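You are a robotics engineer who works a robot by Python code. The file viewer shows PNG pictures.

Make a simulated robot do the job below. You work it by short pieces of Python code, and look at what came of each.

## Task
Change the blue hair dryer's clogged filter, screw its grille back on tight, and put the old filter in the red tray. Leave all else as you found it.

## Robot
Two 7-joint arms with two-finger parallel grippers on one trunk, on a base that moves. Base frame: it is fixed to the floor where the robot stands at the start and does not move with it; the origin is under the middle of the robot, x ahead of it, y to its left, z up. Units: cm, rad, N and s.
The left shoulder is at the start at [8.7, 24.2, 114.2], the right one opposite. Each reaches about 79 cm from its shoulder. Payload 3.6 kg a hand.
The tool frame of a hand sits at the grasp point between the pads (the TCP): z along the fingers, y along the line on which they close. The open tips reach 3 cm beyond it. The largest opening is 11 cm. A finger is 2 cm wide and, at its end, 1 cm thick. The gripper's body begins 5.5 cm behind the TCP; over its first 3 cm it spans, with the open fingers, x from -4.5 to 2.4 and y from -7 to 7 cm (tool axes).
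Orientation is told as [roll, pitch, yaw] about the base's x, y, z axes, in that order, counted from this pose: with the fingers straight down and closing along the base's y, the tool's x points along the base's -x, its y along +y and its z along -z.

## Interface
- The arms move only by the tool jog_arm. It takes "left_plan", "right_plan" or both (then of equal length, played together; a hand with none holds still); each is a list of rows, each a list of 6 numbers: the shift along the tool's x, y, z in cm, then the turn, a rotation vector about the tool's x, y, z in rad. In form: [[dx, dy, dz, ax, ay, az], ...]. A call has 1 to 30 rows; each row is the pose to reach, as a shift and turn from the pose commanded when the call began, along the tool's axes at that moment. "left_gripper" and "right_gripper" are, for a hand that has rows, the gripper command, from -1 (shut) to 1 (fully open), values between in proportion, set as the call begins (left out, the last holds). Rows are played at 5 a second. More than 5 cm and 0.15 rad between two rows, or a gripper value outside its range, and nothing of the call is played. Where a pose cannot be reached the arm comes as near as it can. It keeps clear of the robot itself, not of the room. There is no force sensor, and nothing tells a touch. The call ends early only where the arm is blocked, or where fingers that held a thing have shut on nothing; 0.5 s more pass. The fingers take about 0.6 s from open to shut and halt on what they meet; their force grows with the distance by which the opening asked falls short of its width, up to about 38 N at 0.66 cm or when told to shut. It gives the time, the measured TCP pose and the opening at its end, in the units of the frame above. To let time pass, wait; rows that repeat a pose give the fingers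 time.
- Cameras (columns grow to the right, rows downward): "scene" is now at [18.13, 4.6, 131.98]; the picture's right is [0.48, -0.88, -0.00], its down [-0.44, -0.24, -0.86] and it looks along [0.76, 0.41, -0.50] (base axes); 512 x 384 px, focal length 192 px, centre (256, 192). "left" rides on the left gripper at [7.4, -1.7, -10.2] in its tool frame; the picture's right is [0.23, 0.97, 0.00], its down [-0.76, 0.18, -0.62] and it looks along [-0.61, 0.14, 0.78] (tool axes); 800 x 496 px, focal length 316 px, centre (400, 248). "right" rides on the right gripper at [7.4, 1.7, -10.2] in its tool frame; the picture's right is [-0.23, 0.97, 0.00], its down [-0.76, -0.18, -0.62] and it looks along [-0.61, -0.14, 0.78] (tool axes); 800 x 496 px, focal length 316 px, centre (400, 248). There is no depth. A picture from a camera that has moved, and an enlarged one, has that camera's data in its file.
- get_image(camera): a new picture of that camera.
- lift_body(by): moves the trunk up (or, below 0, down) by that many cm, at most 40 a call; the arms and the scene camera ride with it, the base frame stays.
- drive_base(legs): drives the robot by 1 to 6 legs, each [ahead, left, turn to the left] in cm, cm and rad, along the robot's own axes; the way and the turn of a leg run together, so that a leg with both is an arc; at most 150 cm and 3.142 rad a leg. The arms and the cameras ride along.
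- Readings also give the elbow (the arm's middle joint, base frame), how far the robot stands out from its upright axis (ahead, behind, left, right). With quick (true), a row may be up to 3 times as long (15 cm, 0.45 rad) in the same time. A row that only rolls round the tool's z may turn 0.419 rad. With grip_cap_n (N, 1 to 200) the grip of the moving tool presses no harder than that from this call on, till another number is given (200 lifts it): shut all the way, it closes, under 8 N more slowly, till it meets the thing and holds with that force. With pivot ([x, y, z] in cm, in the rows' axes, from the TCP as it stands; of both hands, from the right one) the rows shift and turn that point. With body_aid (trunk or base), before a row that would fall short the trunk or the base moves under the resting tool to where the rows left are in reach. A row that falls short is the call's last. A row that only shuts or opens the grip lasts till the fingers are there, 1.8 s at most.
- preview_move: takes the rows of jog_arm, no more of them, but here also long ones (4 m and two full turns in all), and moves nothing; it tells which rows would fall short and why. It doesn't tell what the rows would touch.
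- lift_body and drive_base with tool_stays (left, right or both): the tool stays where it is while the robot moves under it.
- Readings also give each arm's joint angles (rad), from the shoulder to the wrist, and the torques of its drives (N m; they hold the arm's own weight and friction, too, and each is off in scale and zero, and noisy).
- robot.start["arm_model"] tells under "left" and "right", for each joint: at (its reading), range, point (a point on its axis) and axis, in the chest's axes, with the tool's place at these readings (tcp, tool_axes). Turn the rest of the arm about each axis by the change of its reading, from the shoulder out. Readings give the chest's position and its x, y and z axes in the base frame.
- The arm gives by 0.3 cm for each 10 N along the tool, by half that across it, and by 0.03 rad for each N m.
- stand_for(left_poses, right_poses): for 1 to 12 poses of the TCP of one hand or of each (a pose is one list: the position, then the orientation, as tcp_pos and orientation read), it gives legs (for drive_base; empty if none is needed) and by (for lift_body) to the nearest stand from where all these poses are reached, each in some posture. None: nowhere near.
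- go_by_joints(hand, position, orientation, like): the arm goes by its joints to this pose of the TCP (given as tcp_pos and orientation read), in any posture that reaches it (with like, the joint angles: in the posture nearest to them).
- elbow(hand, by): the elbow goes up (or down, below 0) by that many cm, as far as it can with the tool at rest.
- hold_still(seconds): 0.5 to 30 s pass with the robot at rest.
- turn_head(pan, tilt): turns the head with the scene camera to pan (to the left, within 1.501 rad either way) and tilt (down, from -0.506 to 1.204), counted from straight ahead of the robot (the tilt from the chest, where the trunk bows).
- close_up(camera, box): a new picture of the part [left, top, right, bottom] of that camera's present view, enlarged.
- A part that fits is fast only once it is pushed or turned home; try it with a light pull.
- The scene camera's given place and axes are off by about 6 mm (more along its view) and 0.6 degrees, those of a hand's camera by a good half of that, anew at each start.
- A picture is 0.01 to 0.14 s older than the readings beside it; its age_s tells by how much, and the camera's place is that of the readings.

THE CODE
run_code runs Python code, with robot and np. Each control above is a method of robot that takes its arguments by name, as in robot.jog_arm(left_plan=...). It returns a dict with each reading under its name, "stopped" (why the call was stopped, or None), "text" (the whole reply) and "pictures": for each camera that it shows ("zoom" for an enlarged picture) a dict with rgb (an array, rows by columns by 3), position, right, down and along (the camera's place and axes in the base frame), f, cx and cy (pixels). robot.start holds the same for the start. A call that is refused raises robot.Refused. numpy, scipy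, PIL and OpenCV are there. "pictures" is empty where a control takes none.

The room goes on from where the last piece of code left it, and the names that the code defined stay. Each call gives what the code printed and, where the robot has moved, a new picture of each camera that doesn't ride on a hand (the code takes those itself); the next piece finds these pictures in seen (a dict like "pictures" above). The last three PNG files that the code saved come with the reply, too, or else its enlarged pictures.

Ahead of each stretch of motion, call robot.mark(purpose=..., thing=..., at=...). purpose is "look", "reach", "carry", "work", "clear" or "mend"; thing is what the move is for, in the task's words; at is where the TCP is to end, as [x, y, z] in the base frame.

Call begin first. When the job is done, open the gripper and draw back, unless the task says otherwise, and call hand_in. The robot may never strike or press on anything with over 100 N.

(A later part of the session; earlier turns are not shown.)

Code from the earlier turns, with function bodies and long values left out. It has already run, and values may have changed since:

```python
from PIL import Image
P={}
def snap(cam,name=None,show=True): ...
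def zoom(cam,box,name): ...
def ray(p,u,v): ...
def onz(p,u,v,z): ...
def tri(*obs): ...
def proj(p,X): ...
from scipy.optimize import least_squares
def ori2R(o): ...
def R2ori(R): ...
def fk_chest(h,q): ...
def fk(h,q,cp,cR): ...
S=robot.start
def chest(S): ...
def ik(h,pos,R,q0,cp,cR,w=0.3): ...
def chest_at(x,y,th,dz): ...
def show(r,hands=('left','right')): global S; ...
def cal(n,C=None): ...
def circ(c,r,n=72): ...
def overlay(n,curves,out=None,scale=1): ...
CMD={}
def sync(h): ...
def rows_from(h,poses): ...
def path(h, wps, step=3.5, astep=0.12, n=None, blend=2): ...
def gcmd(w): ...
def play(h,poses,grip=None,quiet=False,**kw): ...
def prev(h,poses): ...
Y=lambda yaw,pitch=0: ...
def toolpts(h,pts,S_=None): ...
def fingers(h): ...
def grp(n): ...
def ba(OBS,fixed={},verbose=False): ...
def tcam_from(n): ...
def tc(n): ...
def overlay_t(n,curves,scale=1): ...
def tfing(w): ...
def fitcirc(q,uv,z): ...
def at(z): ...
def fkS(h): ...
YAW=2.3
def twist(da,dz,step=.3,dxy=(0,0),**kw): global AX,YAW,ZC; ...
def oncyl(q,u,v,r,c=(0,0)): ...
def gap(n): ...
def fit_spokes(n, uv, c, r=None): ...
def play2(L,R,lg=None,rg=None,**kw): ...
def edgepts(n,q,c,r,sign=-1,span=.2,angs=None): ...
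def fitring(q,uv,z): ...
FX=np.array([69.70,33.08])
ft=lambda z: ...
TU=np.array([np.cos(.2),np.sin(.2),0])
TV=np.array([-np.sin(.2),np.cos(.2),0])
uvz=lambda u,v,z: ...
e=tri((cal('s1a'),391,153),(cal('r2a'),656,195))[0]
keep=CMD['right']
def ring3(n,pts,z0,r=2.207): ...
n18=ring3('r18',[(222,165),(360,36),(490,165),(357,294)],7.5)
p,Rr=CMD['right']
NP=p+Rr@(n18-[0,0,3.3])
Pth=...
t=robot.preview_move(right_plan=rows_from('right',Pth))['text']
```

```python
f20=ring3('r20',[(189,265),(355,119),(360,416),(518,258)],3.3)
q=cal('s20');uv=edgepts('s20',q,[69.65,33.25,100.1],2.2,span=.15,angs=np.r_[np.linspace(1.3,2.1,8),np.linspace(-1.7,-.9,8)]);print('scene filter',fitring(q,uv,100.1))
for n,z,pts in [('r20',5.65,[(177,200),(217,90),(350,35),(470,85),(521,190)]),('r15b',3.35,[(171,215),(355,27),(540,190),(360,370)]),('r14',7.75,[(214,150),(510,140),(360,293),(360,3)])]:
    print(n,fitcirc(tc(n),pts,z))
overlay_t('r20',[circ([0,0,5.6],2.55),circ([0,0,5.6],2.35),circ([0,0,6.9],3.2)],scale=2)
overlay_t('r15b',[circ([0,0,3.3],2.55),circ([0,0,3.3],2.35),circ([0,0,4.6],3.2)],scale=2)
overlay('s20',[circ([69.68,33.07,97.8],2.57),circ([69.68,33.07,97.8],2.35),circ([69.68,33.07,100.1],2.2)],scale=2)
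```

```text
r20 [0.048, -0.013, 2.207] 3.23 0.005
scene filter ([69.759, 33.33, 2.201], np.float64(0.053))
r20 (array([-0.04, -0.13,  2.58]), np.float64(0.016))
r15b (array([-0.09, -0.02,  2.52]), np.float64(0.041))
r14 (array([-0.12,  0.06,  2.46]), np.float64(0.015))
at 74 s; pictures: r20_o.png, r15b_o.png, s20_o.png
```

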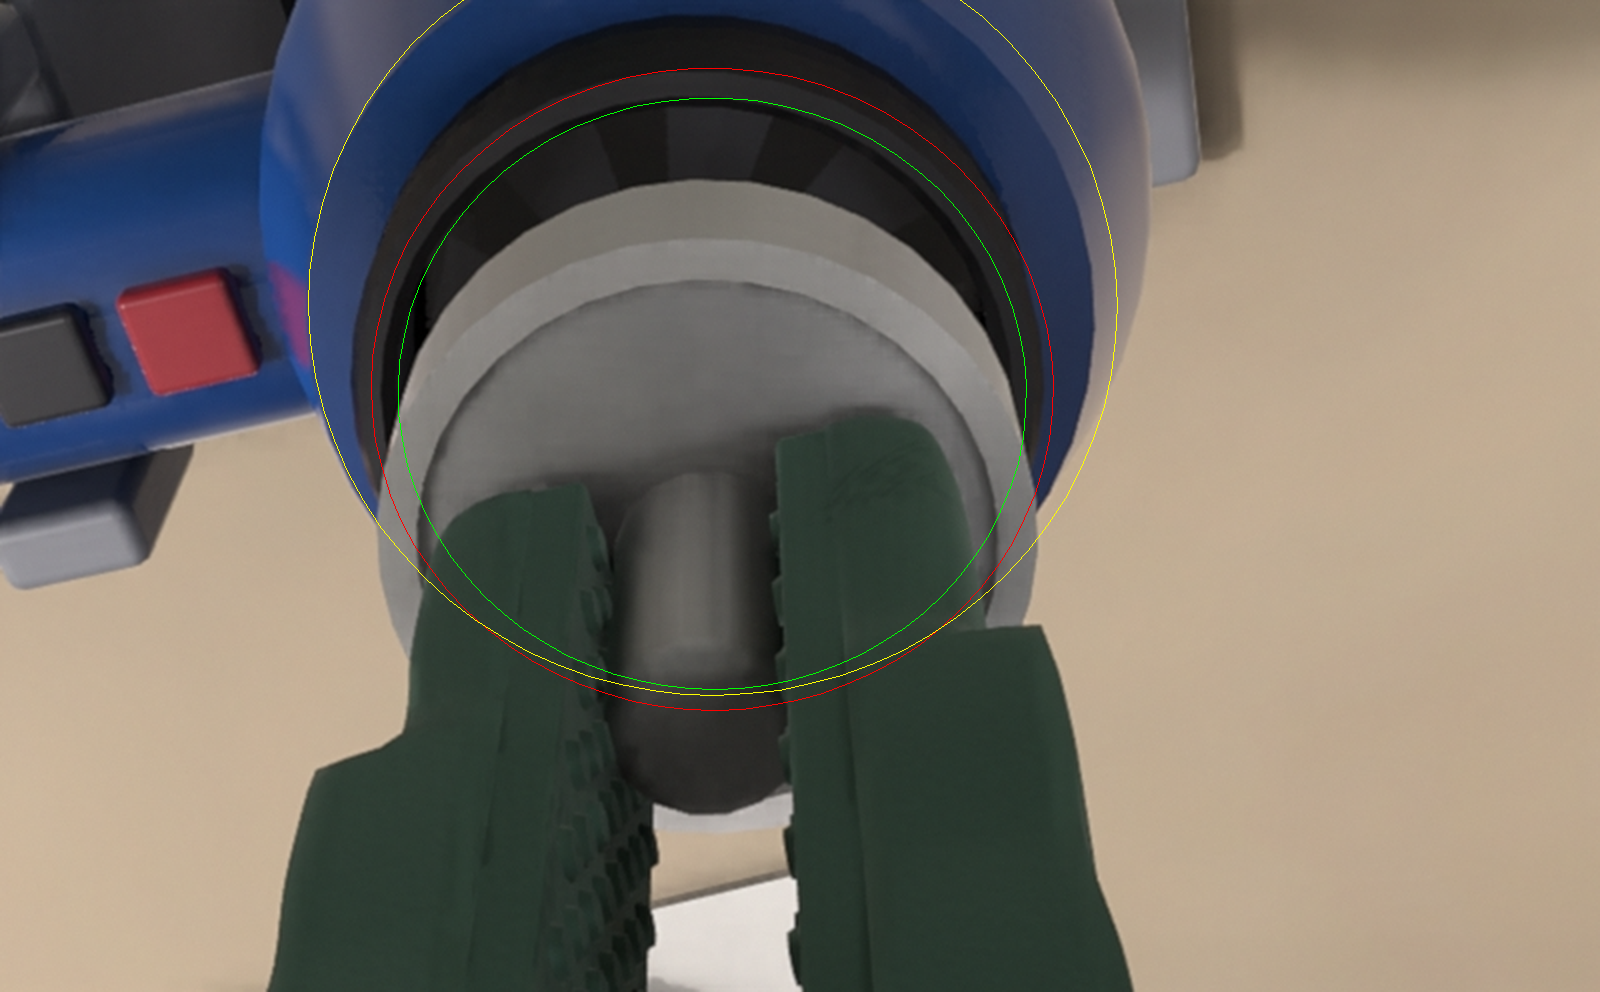

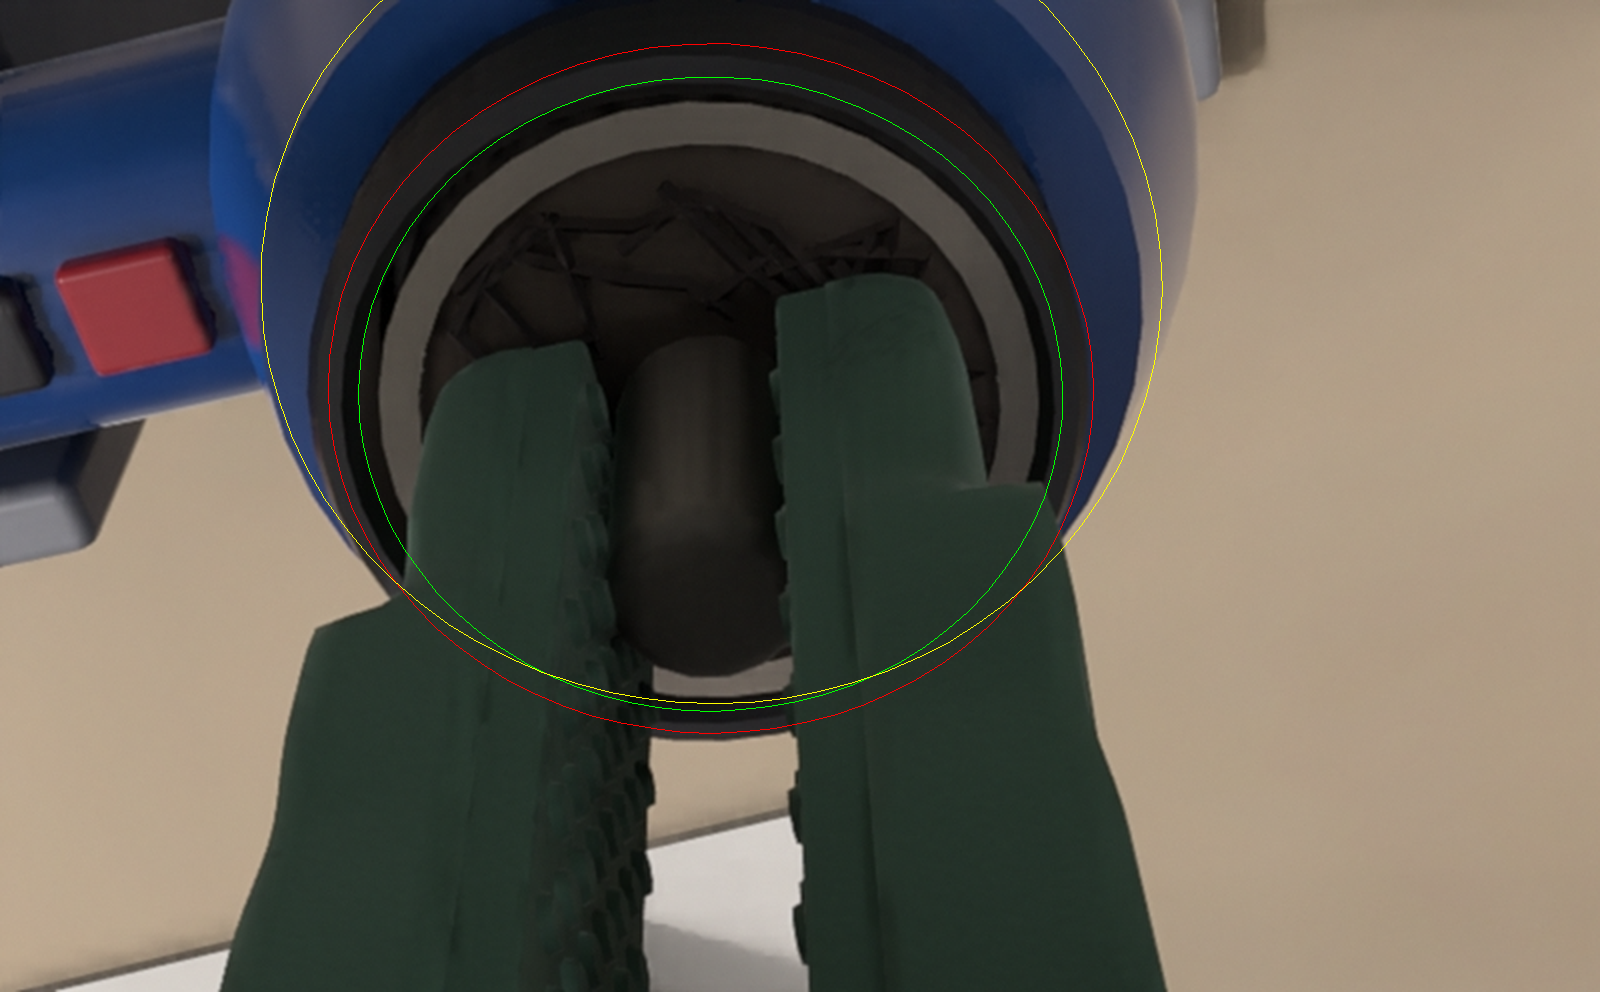

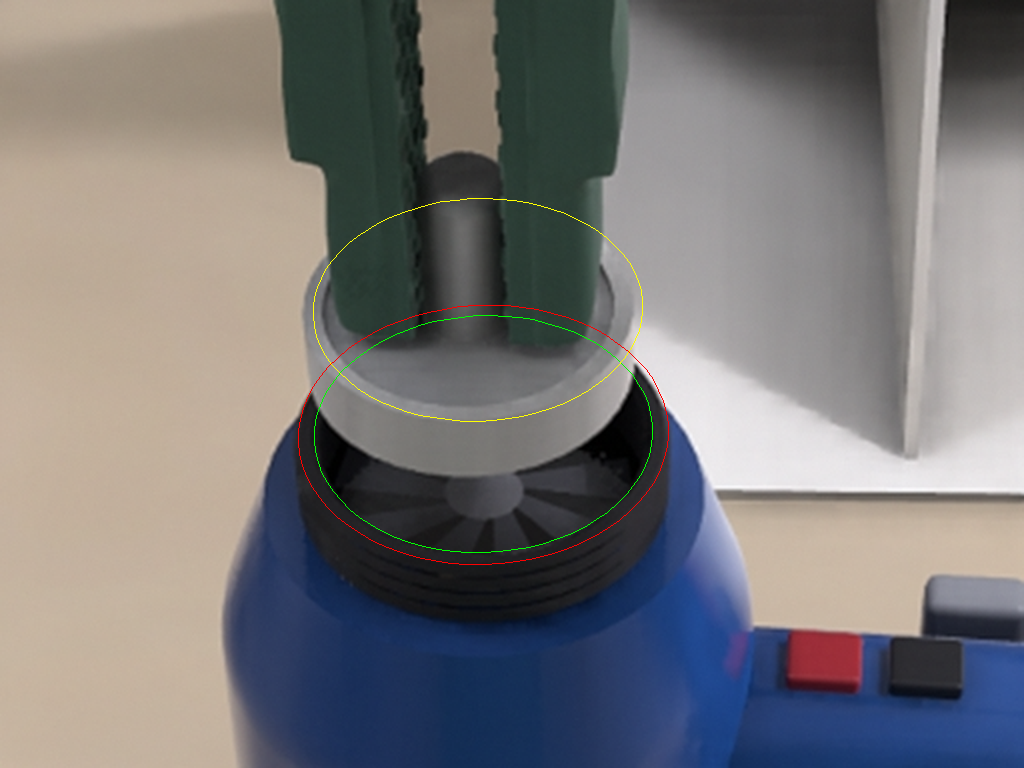

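```python
FX=FX+(Rr@[-0.06,-0.11,0])[:2]
play('right',[(ft(z),Rr) for z in (103.0,102.55,102.1,101.65,101.2,100.85)]);print(fkS('right'))
zoom('right',[300,130,520,270],'r21');zoom('scene',[220,150,280,195],'s21')
```

```text
t 75.4 stopped None base [22.34, 17.82, 0.206]
right [69.7, 33.17, 101.06] [0.001, -0.001, 0.2] w 1.11 
   q [2.026, 0.014, -1.745, 1.344, -1.822, 1.773, -2.395] 
   tq [13.57, 2.89, 5.81, -2.45, -0.05, 0.11, -0.39]
(array([ 69.74,  33.1 , 101.12]), [-0.001, -0.002, 0.199])
at 75 s; pictures: scene, r21.png, s21.png
```

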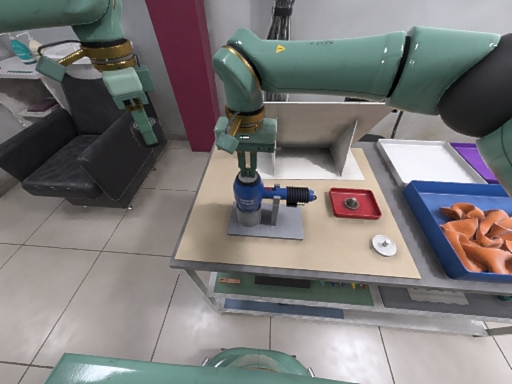

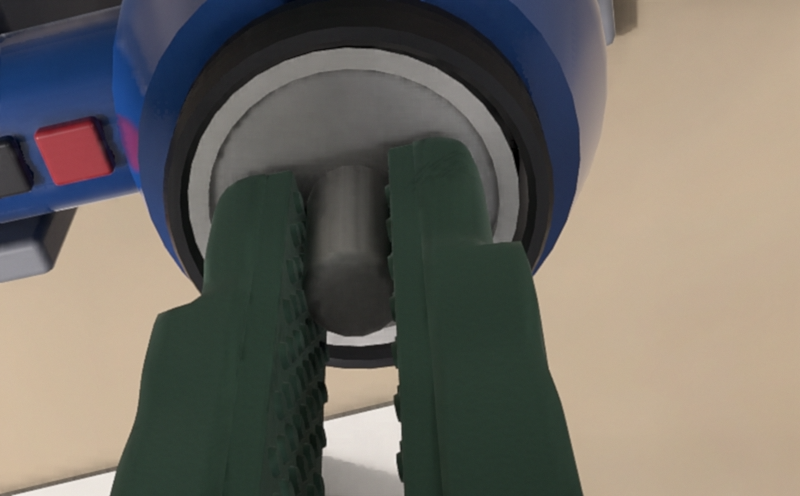

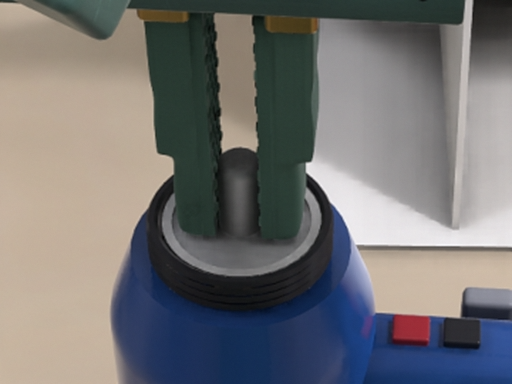

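```python
robot.mark(purpose='clear',thing="the new filter in the hair dryer",at=[69.75,33,105.5])
play('right',[(ft(101.05),Rr)],grip=gcmd(3.2))
zoom('right',[300,130,520,270],'r22')
R=[(ft(z),Rr) for z in (102,103.8)]
keep=CMD['right'];CMD['right']=R[-1]
R+=path('right',[([69.3,31.5,105.8],Rr),([63,7,112],Rr)],n=9);CMD['right']=keep
LT=np.r_[np.array([69.68,33.06])-(Y(YAW)@[-0.1,-0.02,0])[:2],103.0];print(LT)
L=[CMD['left']]*4+path('left',[(LT+[-.2,3,4.3],Y(YAW)),(LT+[0,0,3.3],Y(YAW))],n=8)+[(LT+[0,0,d],Y(YAW)) for d in (2.2,1.1,.3,0)]
R+=[R[-1]]*(len(L)-len(R))
t=robot.preview_move(left_plan=rows_from('left',L),right_plan=rows_from('right',R))['text'];print(t)
if 'every row' in t:
    robot.mark(purpose='carry',thing="the grille, back onto the hair dryer",at=[float(LT[0]),float(LT[1]),102.0])
    play2(L,R,rg=1);print(fkS('left'))
    zoom('left',[300,30,480,190],'l23');zoom('scene',[220,140,280,195],'s23')
```

```text
t 76.2 stopped None base [22.34, 17.82, 0.206]
right [69.81, 33.14, 101.07] [0.001, -0.001, 0.2] w 3.2 
   q [2.028, 0.016, -1.744, 1.346, -1.82, 1.772, -2.396] 
   tq [14.41, 2.68, 6.64, -1.81, 0.14, 0.07, -0.3]
[ 69.62  33.14 103.  ]
every row is in reach
t 79.7 stopped None base [22.34, 17.82, 0.206]
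left [69.63, 33.23, 103.02] [0.0, 0.003, -0.768] w 5.77 
   q [2.187, 0.309, -1.88, 1.625, 2.478, -1.67, 0.749] 
   tq [12.21, 1.8, 5.34, -2.77, -0.08, 0.01, -0.03]
right [63.13, 7.11, 112.04] [0.003, 0.001, 0.2] w 11.0 
   q [2.365, 0.853, -1.662, 2.142, -1.724, 2.046, -2.527] 
   tq [10.09, -1.91, 6.12, -3.2, -0.01, -0.22, -0.26]
(array([ 69.56,  33.08, 103.  ]), [0.001, 0.002, -0.768])
at 80 s; pictures: scene, r22.png, l23.png, s23.png
```

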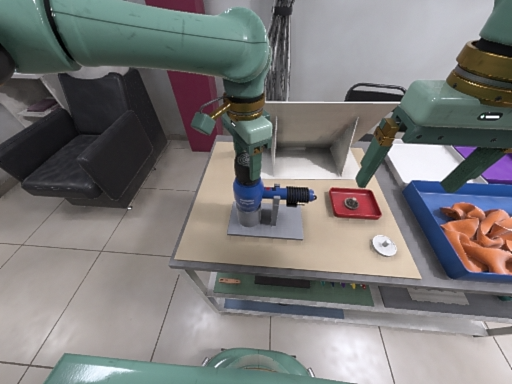

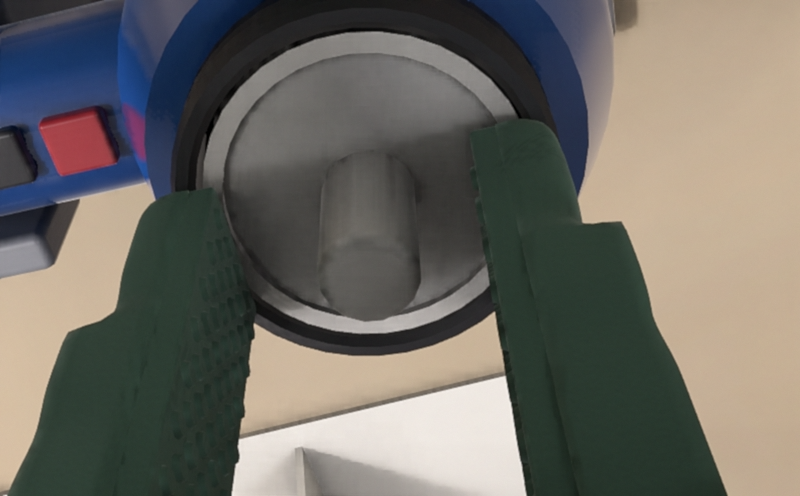

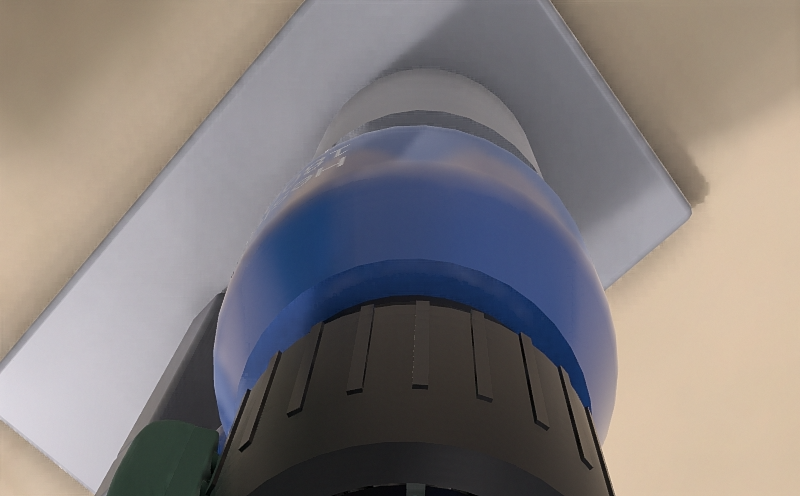

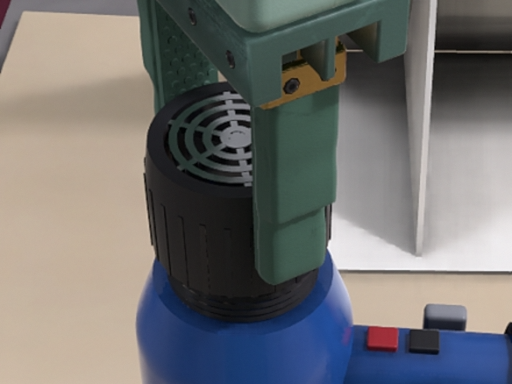

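```python
def arcfit(n,pts,z,r):
    q=tc(n);p=np.array([onz(q,u,v,z) for u,v in pts])[:,:2]
    s=least_squares(lambda x:np.linalg.norm(p-x,axis=1)-r,[0,0]);return s.x,np.abs(s.fun).max().round(2)
# threaded reference (l12a, TCP z 101.25) and now (103.0)
ref=[(222,408),(260,355),(330,309),(410,295),(500,313),(570,366),(605,430)]
print(fitcirc(tc('l12a'),ref,4.7),arcfit('l12a',ref,4.7,3.08))
now=[(242,360),(275,313),(340,272),(418,259),(495,275),(560,327),(590,390)]
print(fitcirc(tc('l23'),now,6.45),arcfit('l23',now,6.45,3.08))
print('cap bottom',fitcirc(tc('l23'),[(280,352),(322,322),(368,305),(422,301),(477,310),(525,336),(565,370)],4.5),fitcirc(tc('l12a'),[(275,369),(318,341),(371,324),(427,321),(484,333),(533,359),(570,393)],3.5))
overlay('s23',[circ([69.68,33.07,97.8],2.57),circ([69.68,33.07,98.45],2.85),circ([69.68,33.07,102.6],2.8)],scale=2)
```

```text
(array([-0.39,  0.02,  3.29]), np.float64(0.015)) (array([-0.13, -0.03]), np.float64(0.12))
(array([-0.34,  0.01,  3.26]), np.float64(0.026)) (array([-0.12, -0.03]), np.float64(0.1))
cap bottom (array([-0.08,  0.01,  2.97]), np.float64(0.02)) (array([-0.01, -0.03,  2.96]), np.float64(0.003))
at 80 s; pictures: s23_o.png
```

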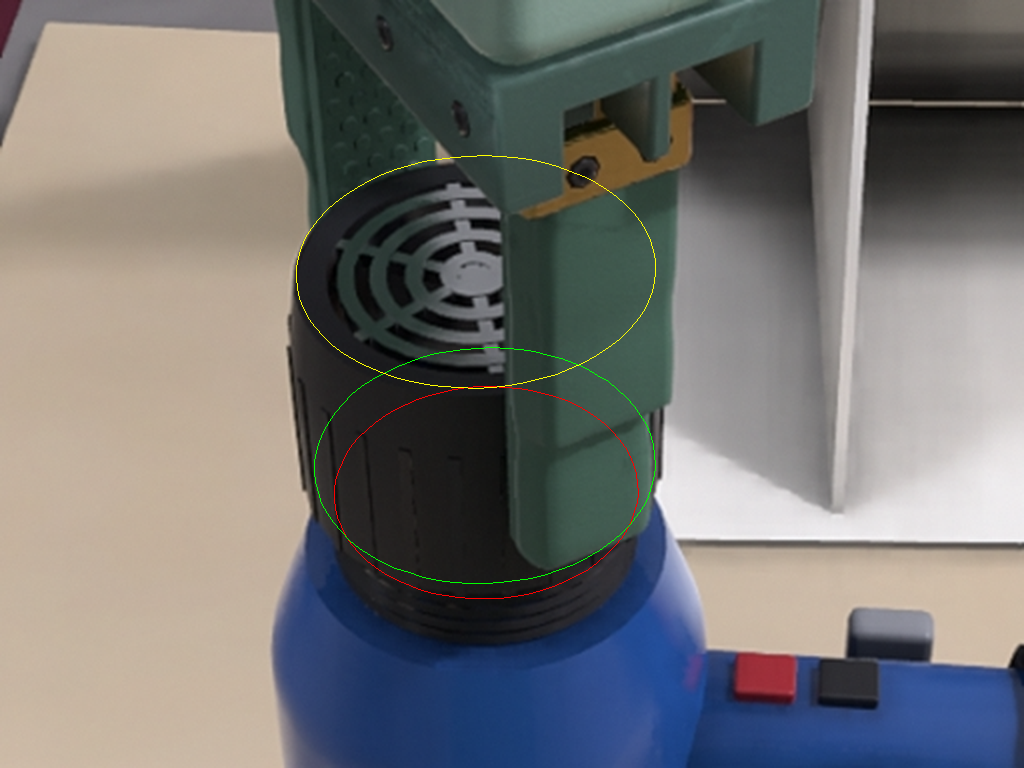

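```python
AX=np.array([69.62,33.08]);ZC=102.1
play('left',[(at(z),Y(YAW)) for z in (102.7,102.35,ZC)]);print(fkS('left'))
gap('l24');zoom('scene',[220,160,280,205],'s24');zoom('left',[260,120,500,320],'l24b')
```

```text
t 80.6 stopped None base [22.34, 17.82, 0.206]
left [69.66, 33.12, 102.44] [0.002, 0.007, -0.766] w 5.77 
   q [2.176, 0.304, -1.885, 1.623, 2.468, -1.665, 0.75] 
   tq [9.47, 0.82, 3.58, -2.59, -0.05, 0.26, -0.08]
(array([ 69.48,  33.09, 102.39]), [0.002, 0.008, -0.767])
l24 [(263, -14), (264, -15), (299, -6), (300, -8), (301, -18)]
at 81 s; pictures: scene, l24.png, s24.png, l24b.png
```

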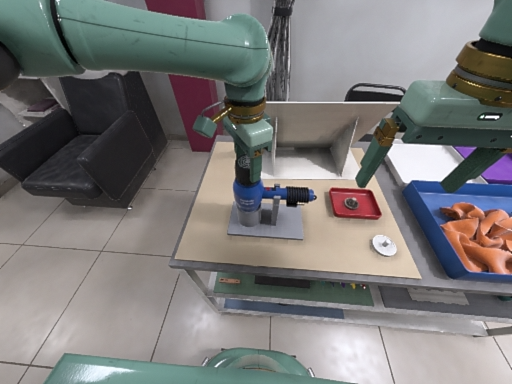

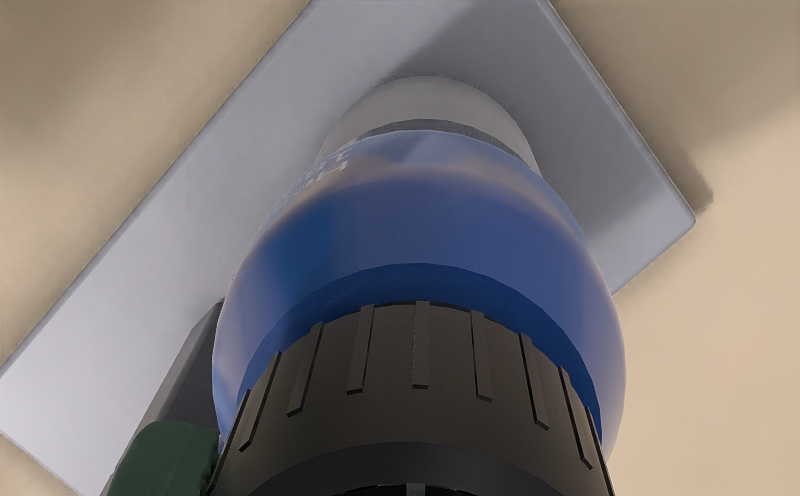

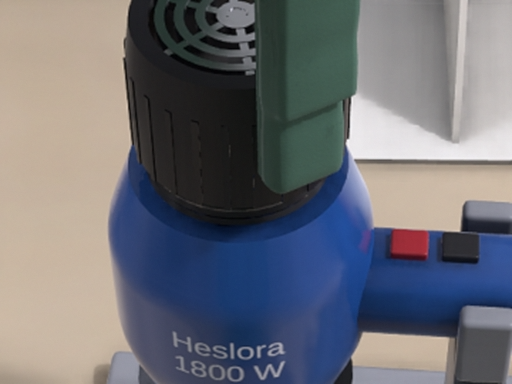

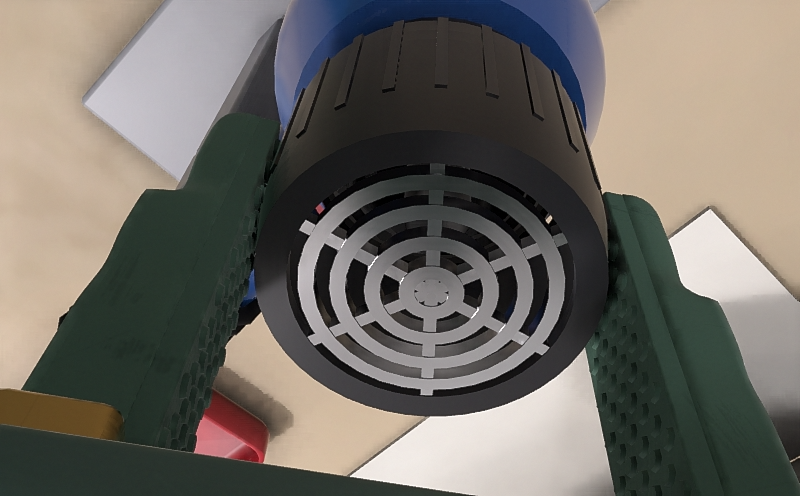

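```python
robot.mark(purpose='work',thing="screw the grille back on",at=[69.65,33.05,102.0])
TOT=-3.7
twist(-3.7,-0.2,step=.25,dxy=(0.03,-0.03))
gap('l25');zoom('scene',[220,160,280,205],'s25');zoom('left',[260,120,500,320],'l25b')
```

```text
t 84.4 stopped None base [22.34, 17.82, 0.206]
left [69.65, 33.14, 102.08] [-0.004, -0.006, 1.821] w 5.77 
   q [1.651, 0.297, -1.208, 1.635, 2.431, -2.461, -2.407] 
   tq [11.69, -1.83, 5.25, 1.03, 0.16, 0.19, -0.1]
cmd [ 69.65  33.05 101.9 ] 1.82 (array([ 69.48,  33.22, 102.07]), [-0.005, -0.005, 1.823])
l25 [(277, -13), (278, -23), (279, -8), (304, -15), (306, -12)]
at 84 s; pictures: scene, l25.png, s25.png, l25b.png
```

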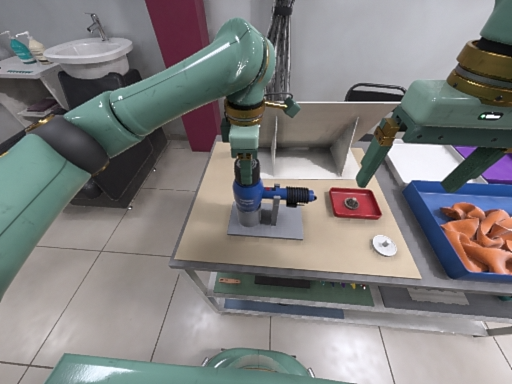

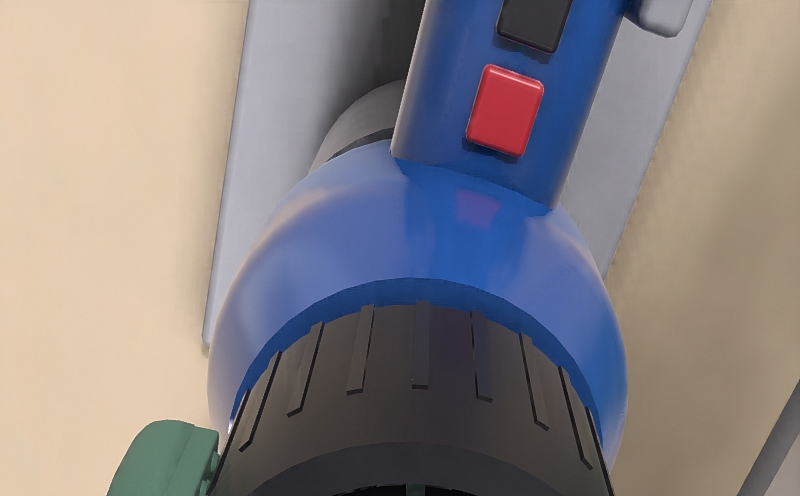

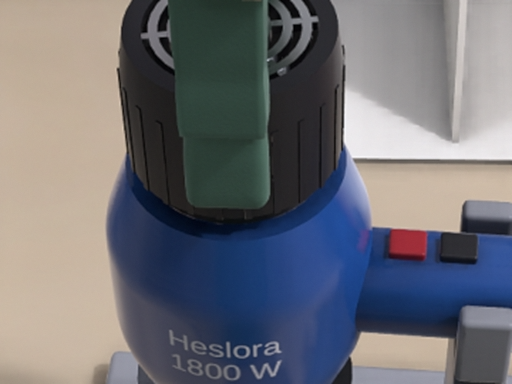

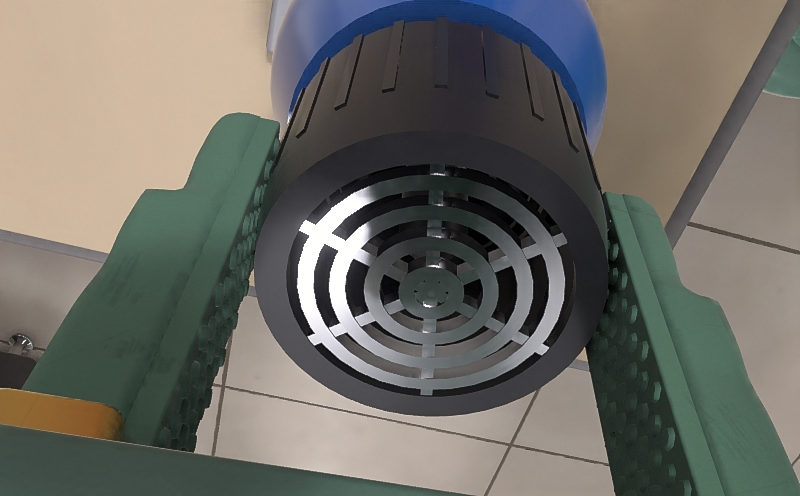

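```python
robot.mark(purpose='work',thing="screw the grille back on",at=[69.65,33.05,100.75])
play('left',[(at(ZC),Y(YAW))],grip=gcmd(7.6))
twist(5.76,101.05-ZC,step=.4)
zoom('left',[260,120,500,320],'l26')
play('left',[(at(ZC),Y(YAW))],grip=-1,grip_cap_n=200);print(fkS('left'))
gap('l26a')
twist(-5.76,-0.3);TOT-=5.76
gap('l26b');zoom('scene',[220,160,280,205],'s26')
```

```text
t 84.9 stopped None base [22.34, 17.82, 0.206]
left [69.72, 33.0, 101.88] [0.004, -0.005, 1.821] w 7.56 
   q [1.651, 0.291, -1.21, 1.621, 2.438, -2.463, -2.412] 
   tq [12.12, 0.3, 5.52, 1.2, -0.11, 0.1, -0.06]
t 88.8 stopped None base [22.34, 17.82, 0.206]
left [69.62, 33.18, 101.05] [0.003, -0.002, 1.299] w 7.56 
   q [2.349, 0.211, -2.161, 1.637, 2.559, -1.374, 2.604] 
   tq [12.06, 2.95, 4.57, -4.13, -0.07, 0.0, -0.07]
cmd [ 69.65  33.05 101.05] 1.297 (array([ 69.49,  33.11, 101.01]), [0.003, -0.005, 1.298])
t 89.8 stopped None base [22.34, 17.82, 0.206]
left [69.62, 33.04, 101.1] [0.003, -0.002, 1.299] w 5.85 
   q [2.349, 0.211, -2.161, 1.634, 2.562, -1.377, 2.604] 
   tq [11.26, 1.48, 4.13, -4.39, -0.03, 0.08, -0.01]
(array([ 69.52,  33.14, 101.06]), [0.003, -0.005, 1.3])
l26a [(292, -20), (293, -24), (320, -8), (321, -9), (322, -10)]
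t 94.6 stopped None base [22.34, 17.82, 0.206]
left [69.56, 33.1, 100.9] [-0.002, -0.004, 1.82] w 5.85 
   q [1.621, 0.298, -1.211, 1.637, 2.389, -2.436, -2.435] 
   tq [11.99, -1.28, 5.3, 0.99, 0.11, 0.17, -0.06]
cmd [ 69.65  33.05 100.75] 1.82 (array([ 69.57,  33.04, 100.88]), [-0.001, -0.002, 1.82])
l26b [(298, -6), (299, -26), (301, -8), (320, -15), (322, -12)]
at 95 s; pictures: scene, l26a.png, l26b.png, s26.png
```

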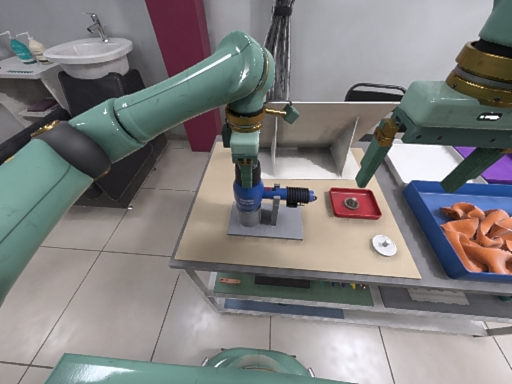

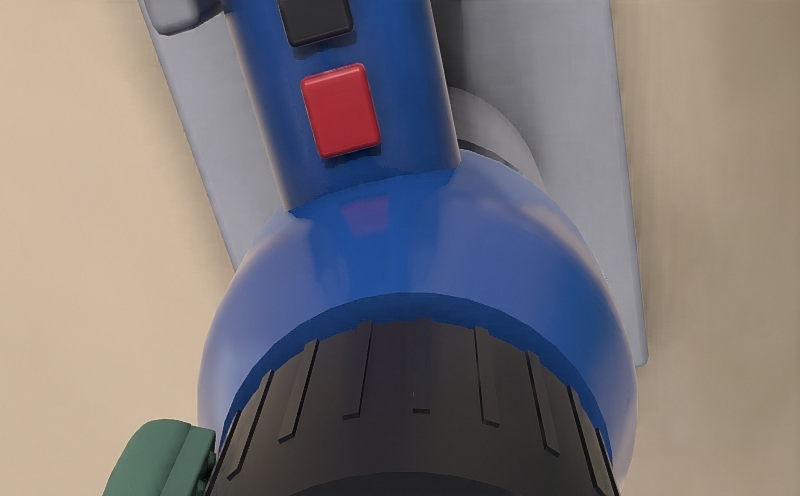

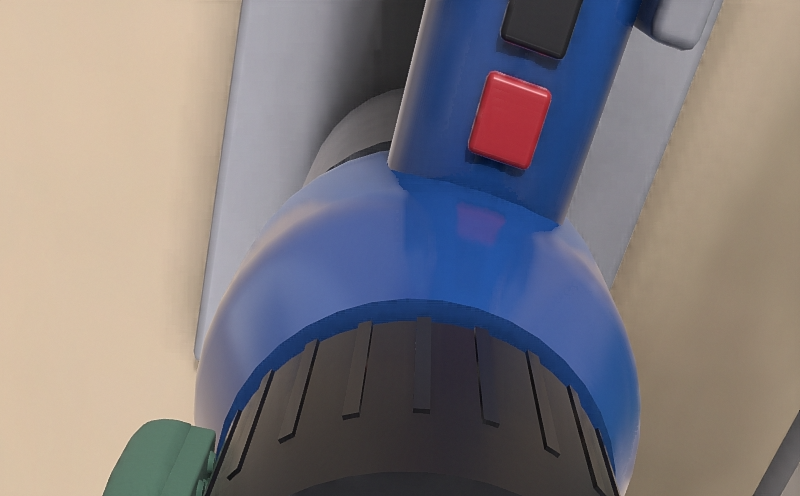

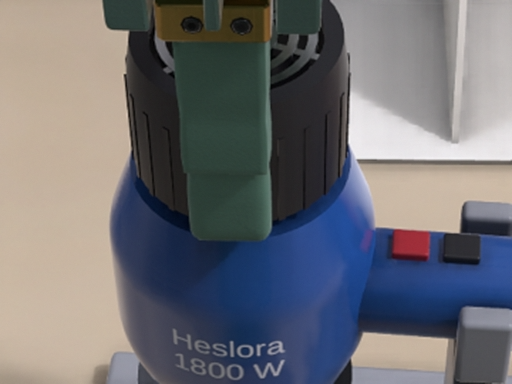

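```python
robot.mark(purpose='work',thing="screw the grille back on",at=[69.65,33.05,100.45])
play('left',[(at(ZC),Y(YAW))],grip=gcmd(7.6))
twist(5.76,0,step=.4)
play('left',[(at(ZC),Y(YAW))],grip=-1);print(fkS('left'))
gap('l27a')
twist(-5.76,-0.29);TOT-=5.76
gap('l27b');zoom('scene',[220,160,280,205],'s27');zoom('left',[260,120,500,320],'l27c')
```

```text
t 95.3 stopped None base [22.34, 17.82, 0.206]
left [69.58, 33.06, 100.87] [0.0, -0.004, 1.82] w 7.66 
   q [1.62, 0.297, -1.211, 1.635, 2.388, -2.438, -2.435] 
   tq [12.48, 0.1, 5.58, 1.02, -0.03, 0.0, -0.1]
t 99.3 stopped None base [22.34, 17.82, 0.206]
left [69.5, 33.04, 100.81] [0.003, 0.001, 1.295] w 7.66 
   q [2.367, 0.195, -2.196, 1.635, 2.58, -1.339, 2.569] 
   tq [12.1, 1.66, 4.21, -4.49, -0.02, -0.02, -0.11]
cmd [ 69.65  33.05 100.75] 1.297 (array([ 69.56,  33.02, 100.85]), [0.004, -0.002, 1.296])
t 100.4 stopped None base [22.34, 17.82, 0.206]
left [69.53, 33.04, 100.81] [0.003, 0.001, 1.295] w 5.86 
   q [2.365, 0.195, -2.196, 1.632, 2.583, -1.34, 2.567] 
   tq [11.49, 1.63, 3.94, -4.31, -0.03, 0.07, -0.04]
(array([ 69.57,  33.02, 100.82]), [0.005, 0.001, 1.297])
l27a [(303, -36), (305, -5), (324, -7), (325, -7), (326, -9)]
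t 105.2 stopped None base [22.34, 17.82, 0.206]
left [69.64, 33.13, 100.61] [-0.003, -0.004, 1.819] w 5.86 
   q [1.609, 0.295, -1.203, 1.641, 2.386, -2.45, -2.424] 
   tq [11.94, -1.1, 5.2, 1.59, 0.03, 0.24, -0.07]
cmd [ 69.65  33.05 100.46] 1.82 (array([ 69.53,  33.01, 100.6 ]), [-0.002, -0.004, 1.819])
l27b [(308, -22), (309, -19), (311, -8), (324, -12), (326, -10)]
at 105 s; pictures: scene, l27b.png, s27.png, l27c.png
```

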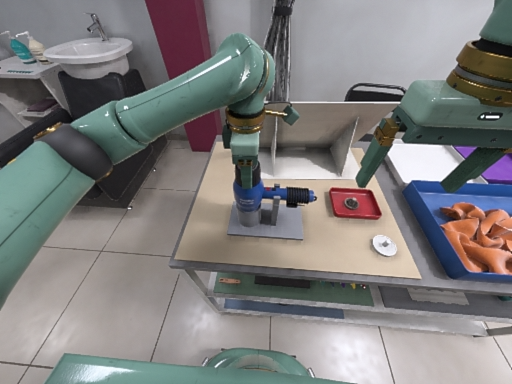

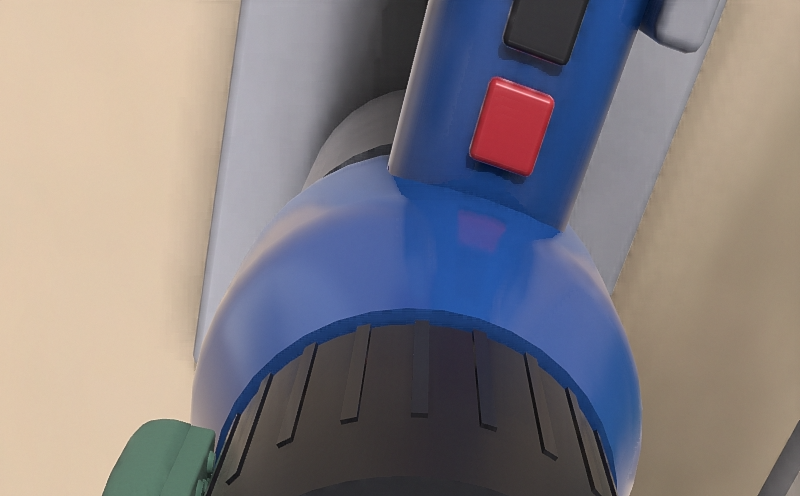

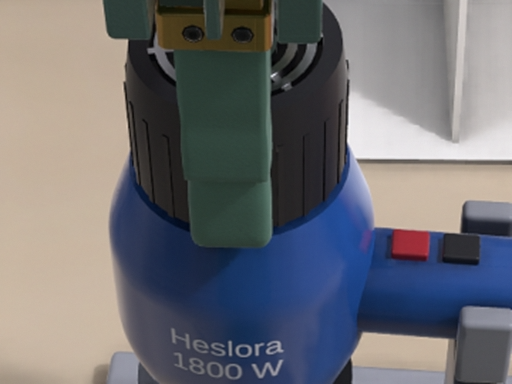

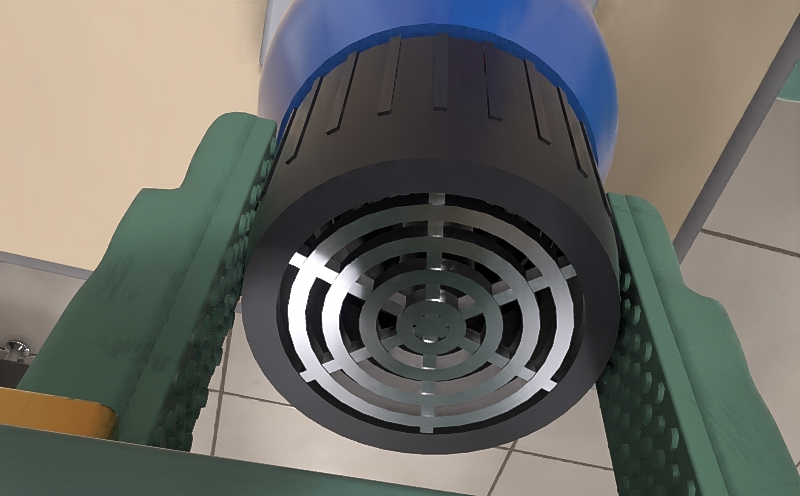

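```python
robot.mark(purpose='work',thing="screw the grille on tight",at=[69.65,33.05,100.25])
play('left',[(at(ZC),Y(YAW))],grip=gcmd(7.6))
twist(5.70,0,step=.4)
play('left',[(at(ZC),Y(YAW))],grip=-1);print(fkS('left'))
gap('l28a');zoom('left',[260,120,500,320],'l28d')
twist(-4.2,-0.2);TOT-=4.2
gap('l28b');zoom('scene',[200,130,320,250],'s28');zoom('left',[260,120,500,320],'l28c');print(TOT)
```

```text
t 105.8 stopped None base [22.34, 17.82, 0.206]
left [69.64, 33.01, 100.38] [-0.003, -0.004, 1.819] w 7.59 
   q [1.607, 0.293, -1.203, 1.637, 2.384, -2.452, -2.426] 
   tq [12.14, 0.23, 5.64, 1.41, -0.08, 0.07, -0.06]
t 109.6 stopped None base [22.34, 17.82, 0.206]
left [69.6, 33.02, 100.4] [0.004, -0.002, 1.243] w 7.59 
   q [2.337, 0.211, -2.162, 1.637, 2.548, -1.367, 2.548] 
   tq [11.8, 2.75, 4.47, -4.32, -0.03, -0.04, -0.05]
cmd [ 69.65  33.05 100.46] 1.237 (array([ 69.56,  33.01, 100.53]), [0.005, -0.002, 1.241])
t 110.7 stopped None base [22.34, 17.82, 0.206]
left [69.65, 32.95, 100.37] [0.005, 0.0, 1.241] w 5.79 
   q [2.337, 0.211, -2.161, 1.637, 2.548, -1.367, 2.546] 
   tq [11.57, 2.14, 4.48, -3.79, 0.09, 0.06, -0.06]
(array([ 69.54,  32.99, 100.56]), [0.004, -0.002, 1.239])
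l28a [(308, -9), (309, -27), (319, -5), (320, -14), (321, -8)]
t 114.5 stopped None base [22.34, 17.82, 0.206]
left [69.64, 33.09, 100.34] [-0.011, -0.003, -2.931] w 5.79 
   q [1.674, 0.311, -1.293, 1.628, 2.36, -2.325, -0.981] 
   tq [12.2, -3.45, 5.43, 2.81, 0.13, -0.19, -1.33]
cmd [ 69.65  33.05 100.26] -2.963 (array([ 69.65,  33.08, 100.45]), [-0.011, -0.004, -2.932])
l28b [(299, -17), (306, -4), (309, -4), (310, -11), (312, -7)]
-19.42
at 115 s; pictures: scene, l28b.png, s28.png, l28c.png
```

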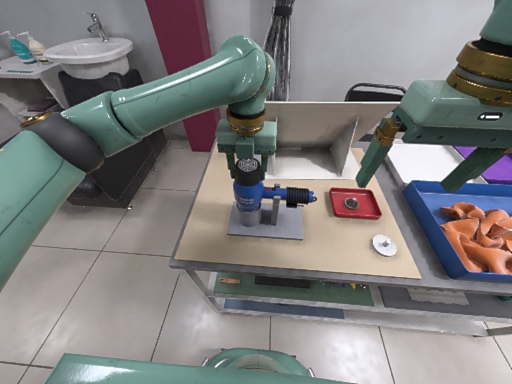

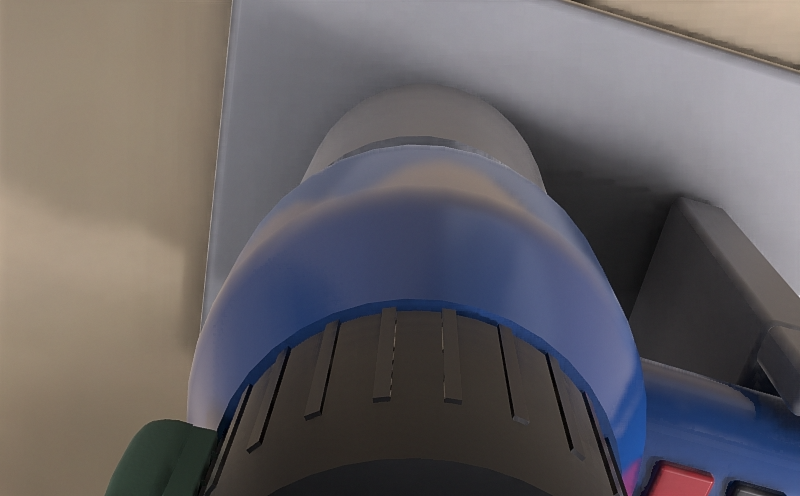

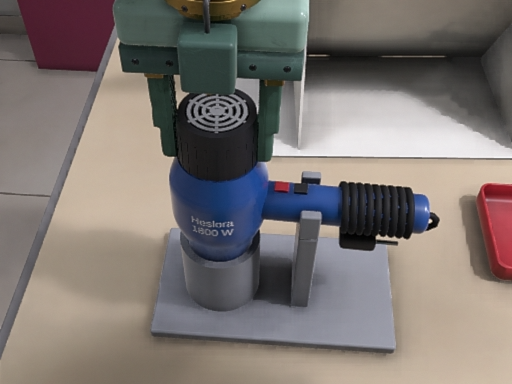

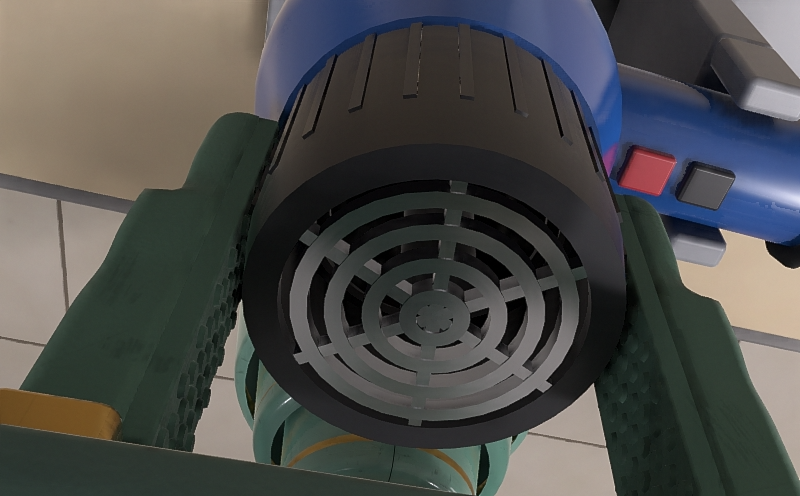

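```python
x=fit_spokes('l28c',[(459,181),(585,272),(547,389),(414,426),(296,359),(303,233)],(434,319),2.3)
print('start',(np.degrees(1.9)-7.15)%60,'now',(np.degrees(-2.931)-np.degrees(x[5]))%60)
im=P['l3']['rgb'].astype(float)[122:140,388:396].mean(1);print(im.round())
Image.fromarray(P['l28d']['rgb']).save('a.png')
zoom('scene',[220,150,280,195],'s28b')
Image.fromarray(np.hstack([P['s1b']['rgb'],P['s28b']['rgb']])).save('b.png')
```

```text
l28c [ 0.14 -0.02 -0.59] [-0.7  -0.88 -4.41] 1.3
start 41.711981074856396 now 16.472460183291048
[[ 60.  85. 147.]
 [ 59.  84. 147.]
 [ 59.  84. 147.]
 [ 58.  83. 146.]
 [ 57.  82. 145.]
 [ 58.  84. 145.]
 [ 46.  72. 129.]
 [ 21.  48.  99.]
 [ 27.  52.  99.]
 [ 34.  52.  91.]
 [ 44.  51.  74.]
 [ 51.  50.  60.]
 [ 53.  50.  55.]
 [ 53.  49.  53.]
 [ 53.  50.  53.]
 [ 55.  51.  54.]
 [ 54.  51.  54.]
 [ 56.  52.  54.]]
at 115 s; pictures: a.png, s28b.png, b.png
```

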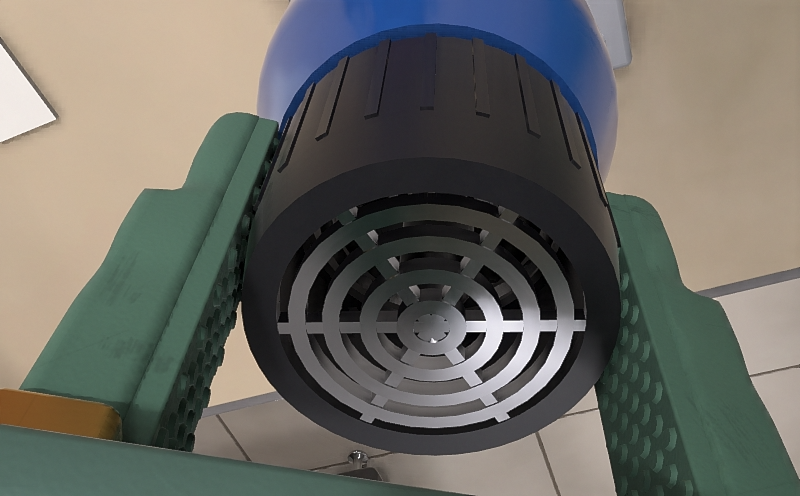

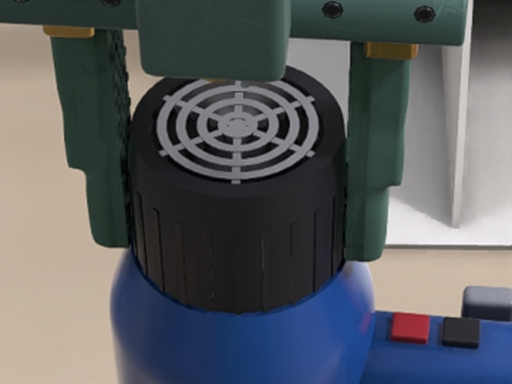

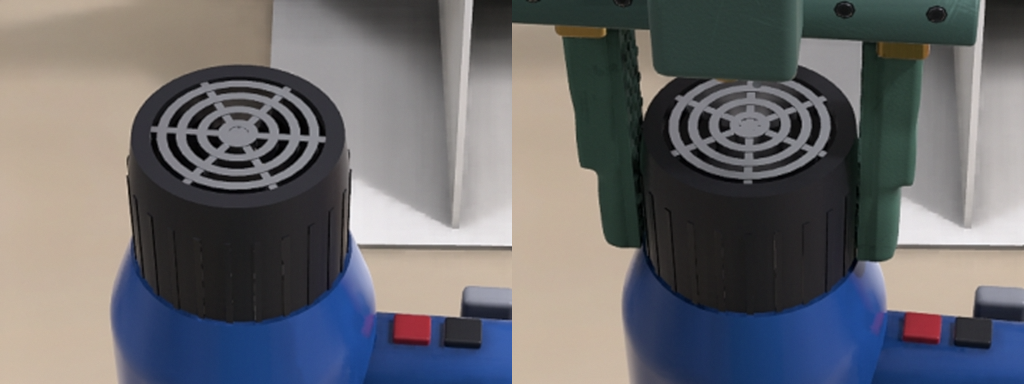

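```python
robot.mark(purpose='clear',thing="the hair dryer's grille",at=[62,50,113])
YAW+=0.03
play('left',[(at(ZC+.1),Y(YAW))],grip=1)
Pth=path('left',[(at(106),Y(YAW)),([68.5,36,109],Y(YAW)),([62,50,113],Y(YAW))],step=3.5)
t=robot.preview_move(left_plan=rows_from('left',Pth))['text'];print(t)
if 'every row' in t and S['left_grip_width']>8:
    play('left',Pth)
    zoom('scene',[220,150,280,195],'s29b');zoom('scene',[215,150,335,270],'s29a');zoom('scene',[200,140,420,290],'s29c')
    Image.fromarray(np.vstack([np.hstack([P['s1b']['rgb'],P['s29b']['rgb']]),np.hstack([P['s1a']['rgb'],P['s29a']['rgb']])])).save('b.png')
    snap('right','r29')
```

```text
t 115.7 stopped None base [22.34, 17.82, 0.206]
left [69.65, 33.07, 100.38] [-0.002, -0.002, -2.935] w 10.99 
   q [1.669, 0.316, -1.286, 1.635, 2.353, -2.318, -0.986] 
   tq [12.5, -0.99, 5.64, 0.21, -0.12, 0.0, -0.08]
every row is in reach
t 118.1 stopped None base [22.34, 17.82, 0.206]
left [62.0, 50.0, 113.09] [0.0, -0.002, -2.935] w 10.99 
   q [2.14, 0.857, -1.47, 1.852, 2.824, -2.375, -1.183] 
   tq [10.01, -3.3, 4.76, -2.0, 0.0, -0.03, 0.0]
at 118 s; pictures: scene, s29c.png, b.png, r29.png
```

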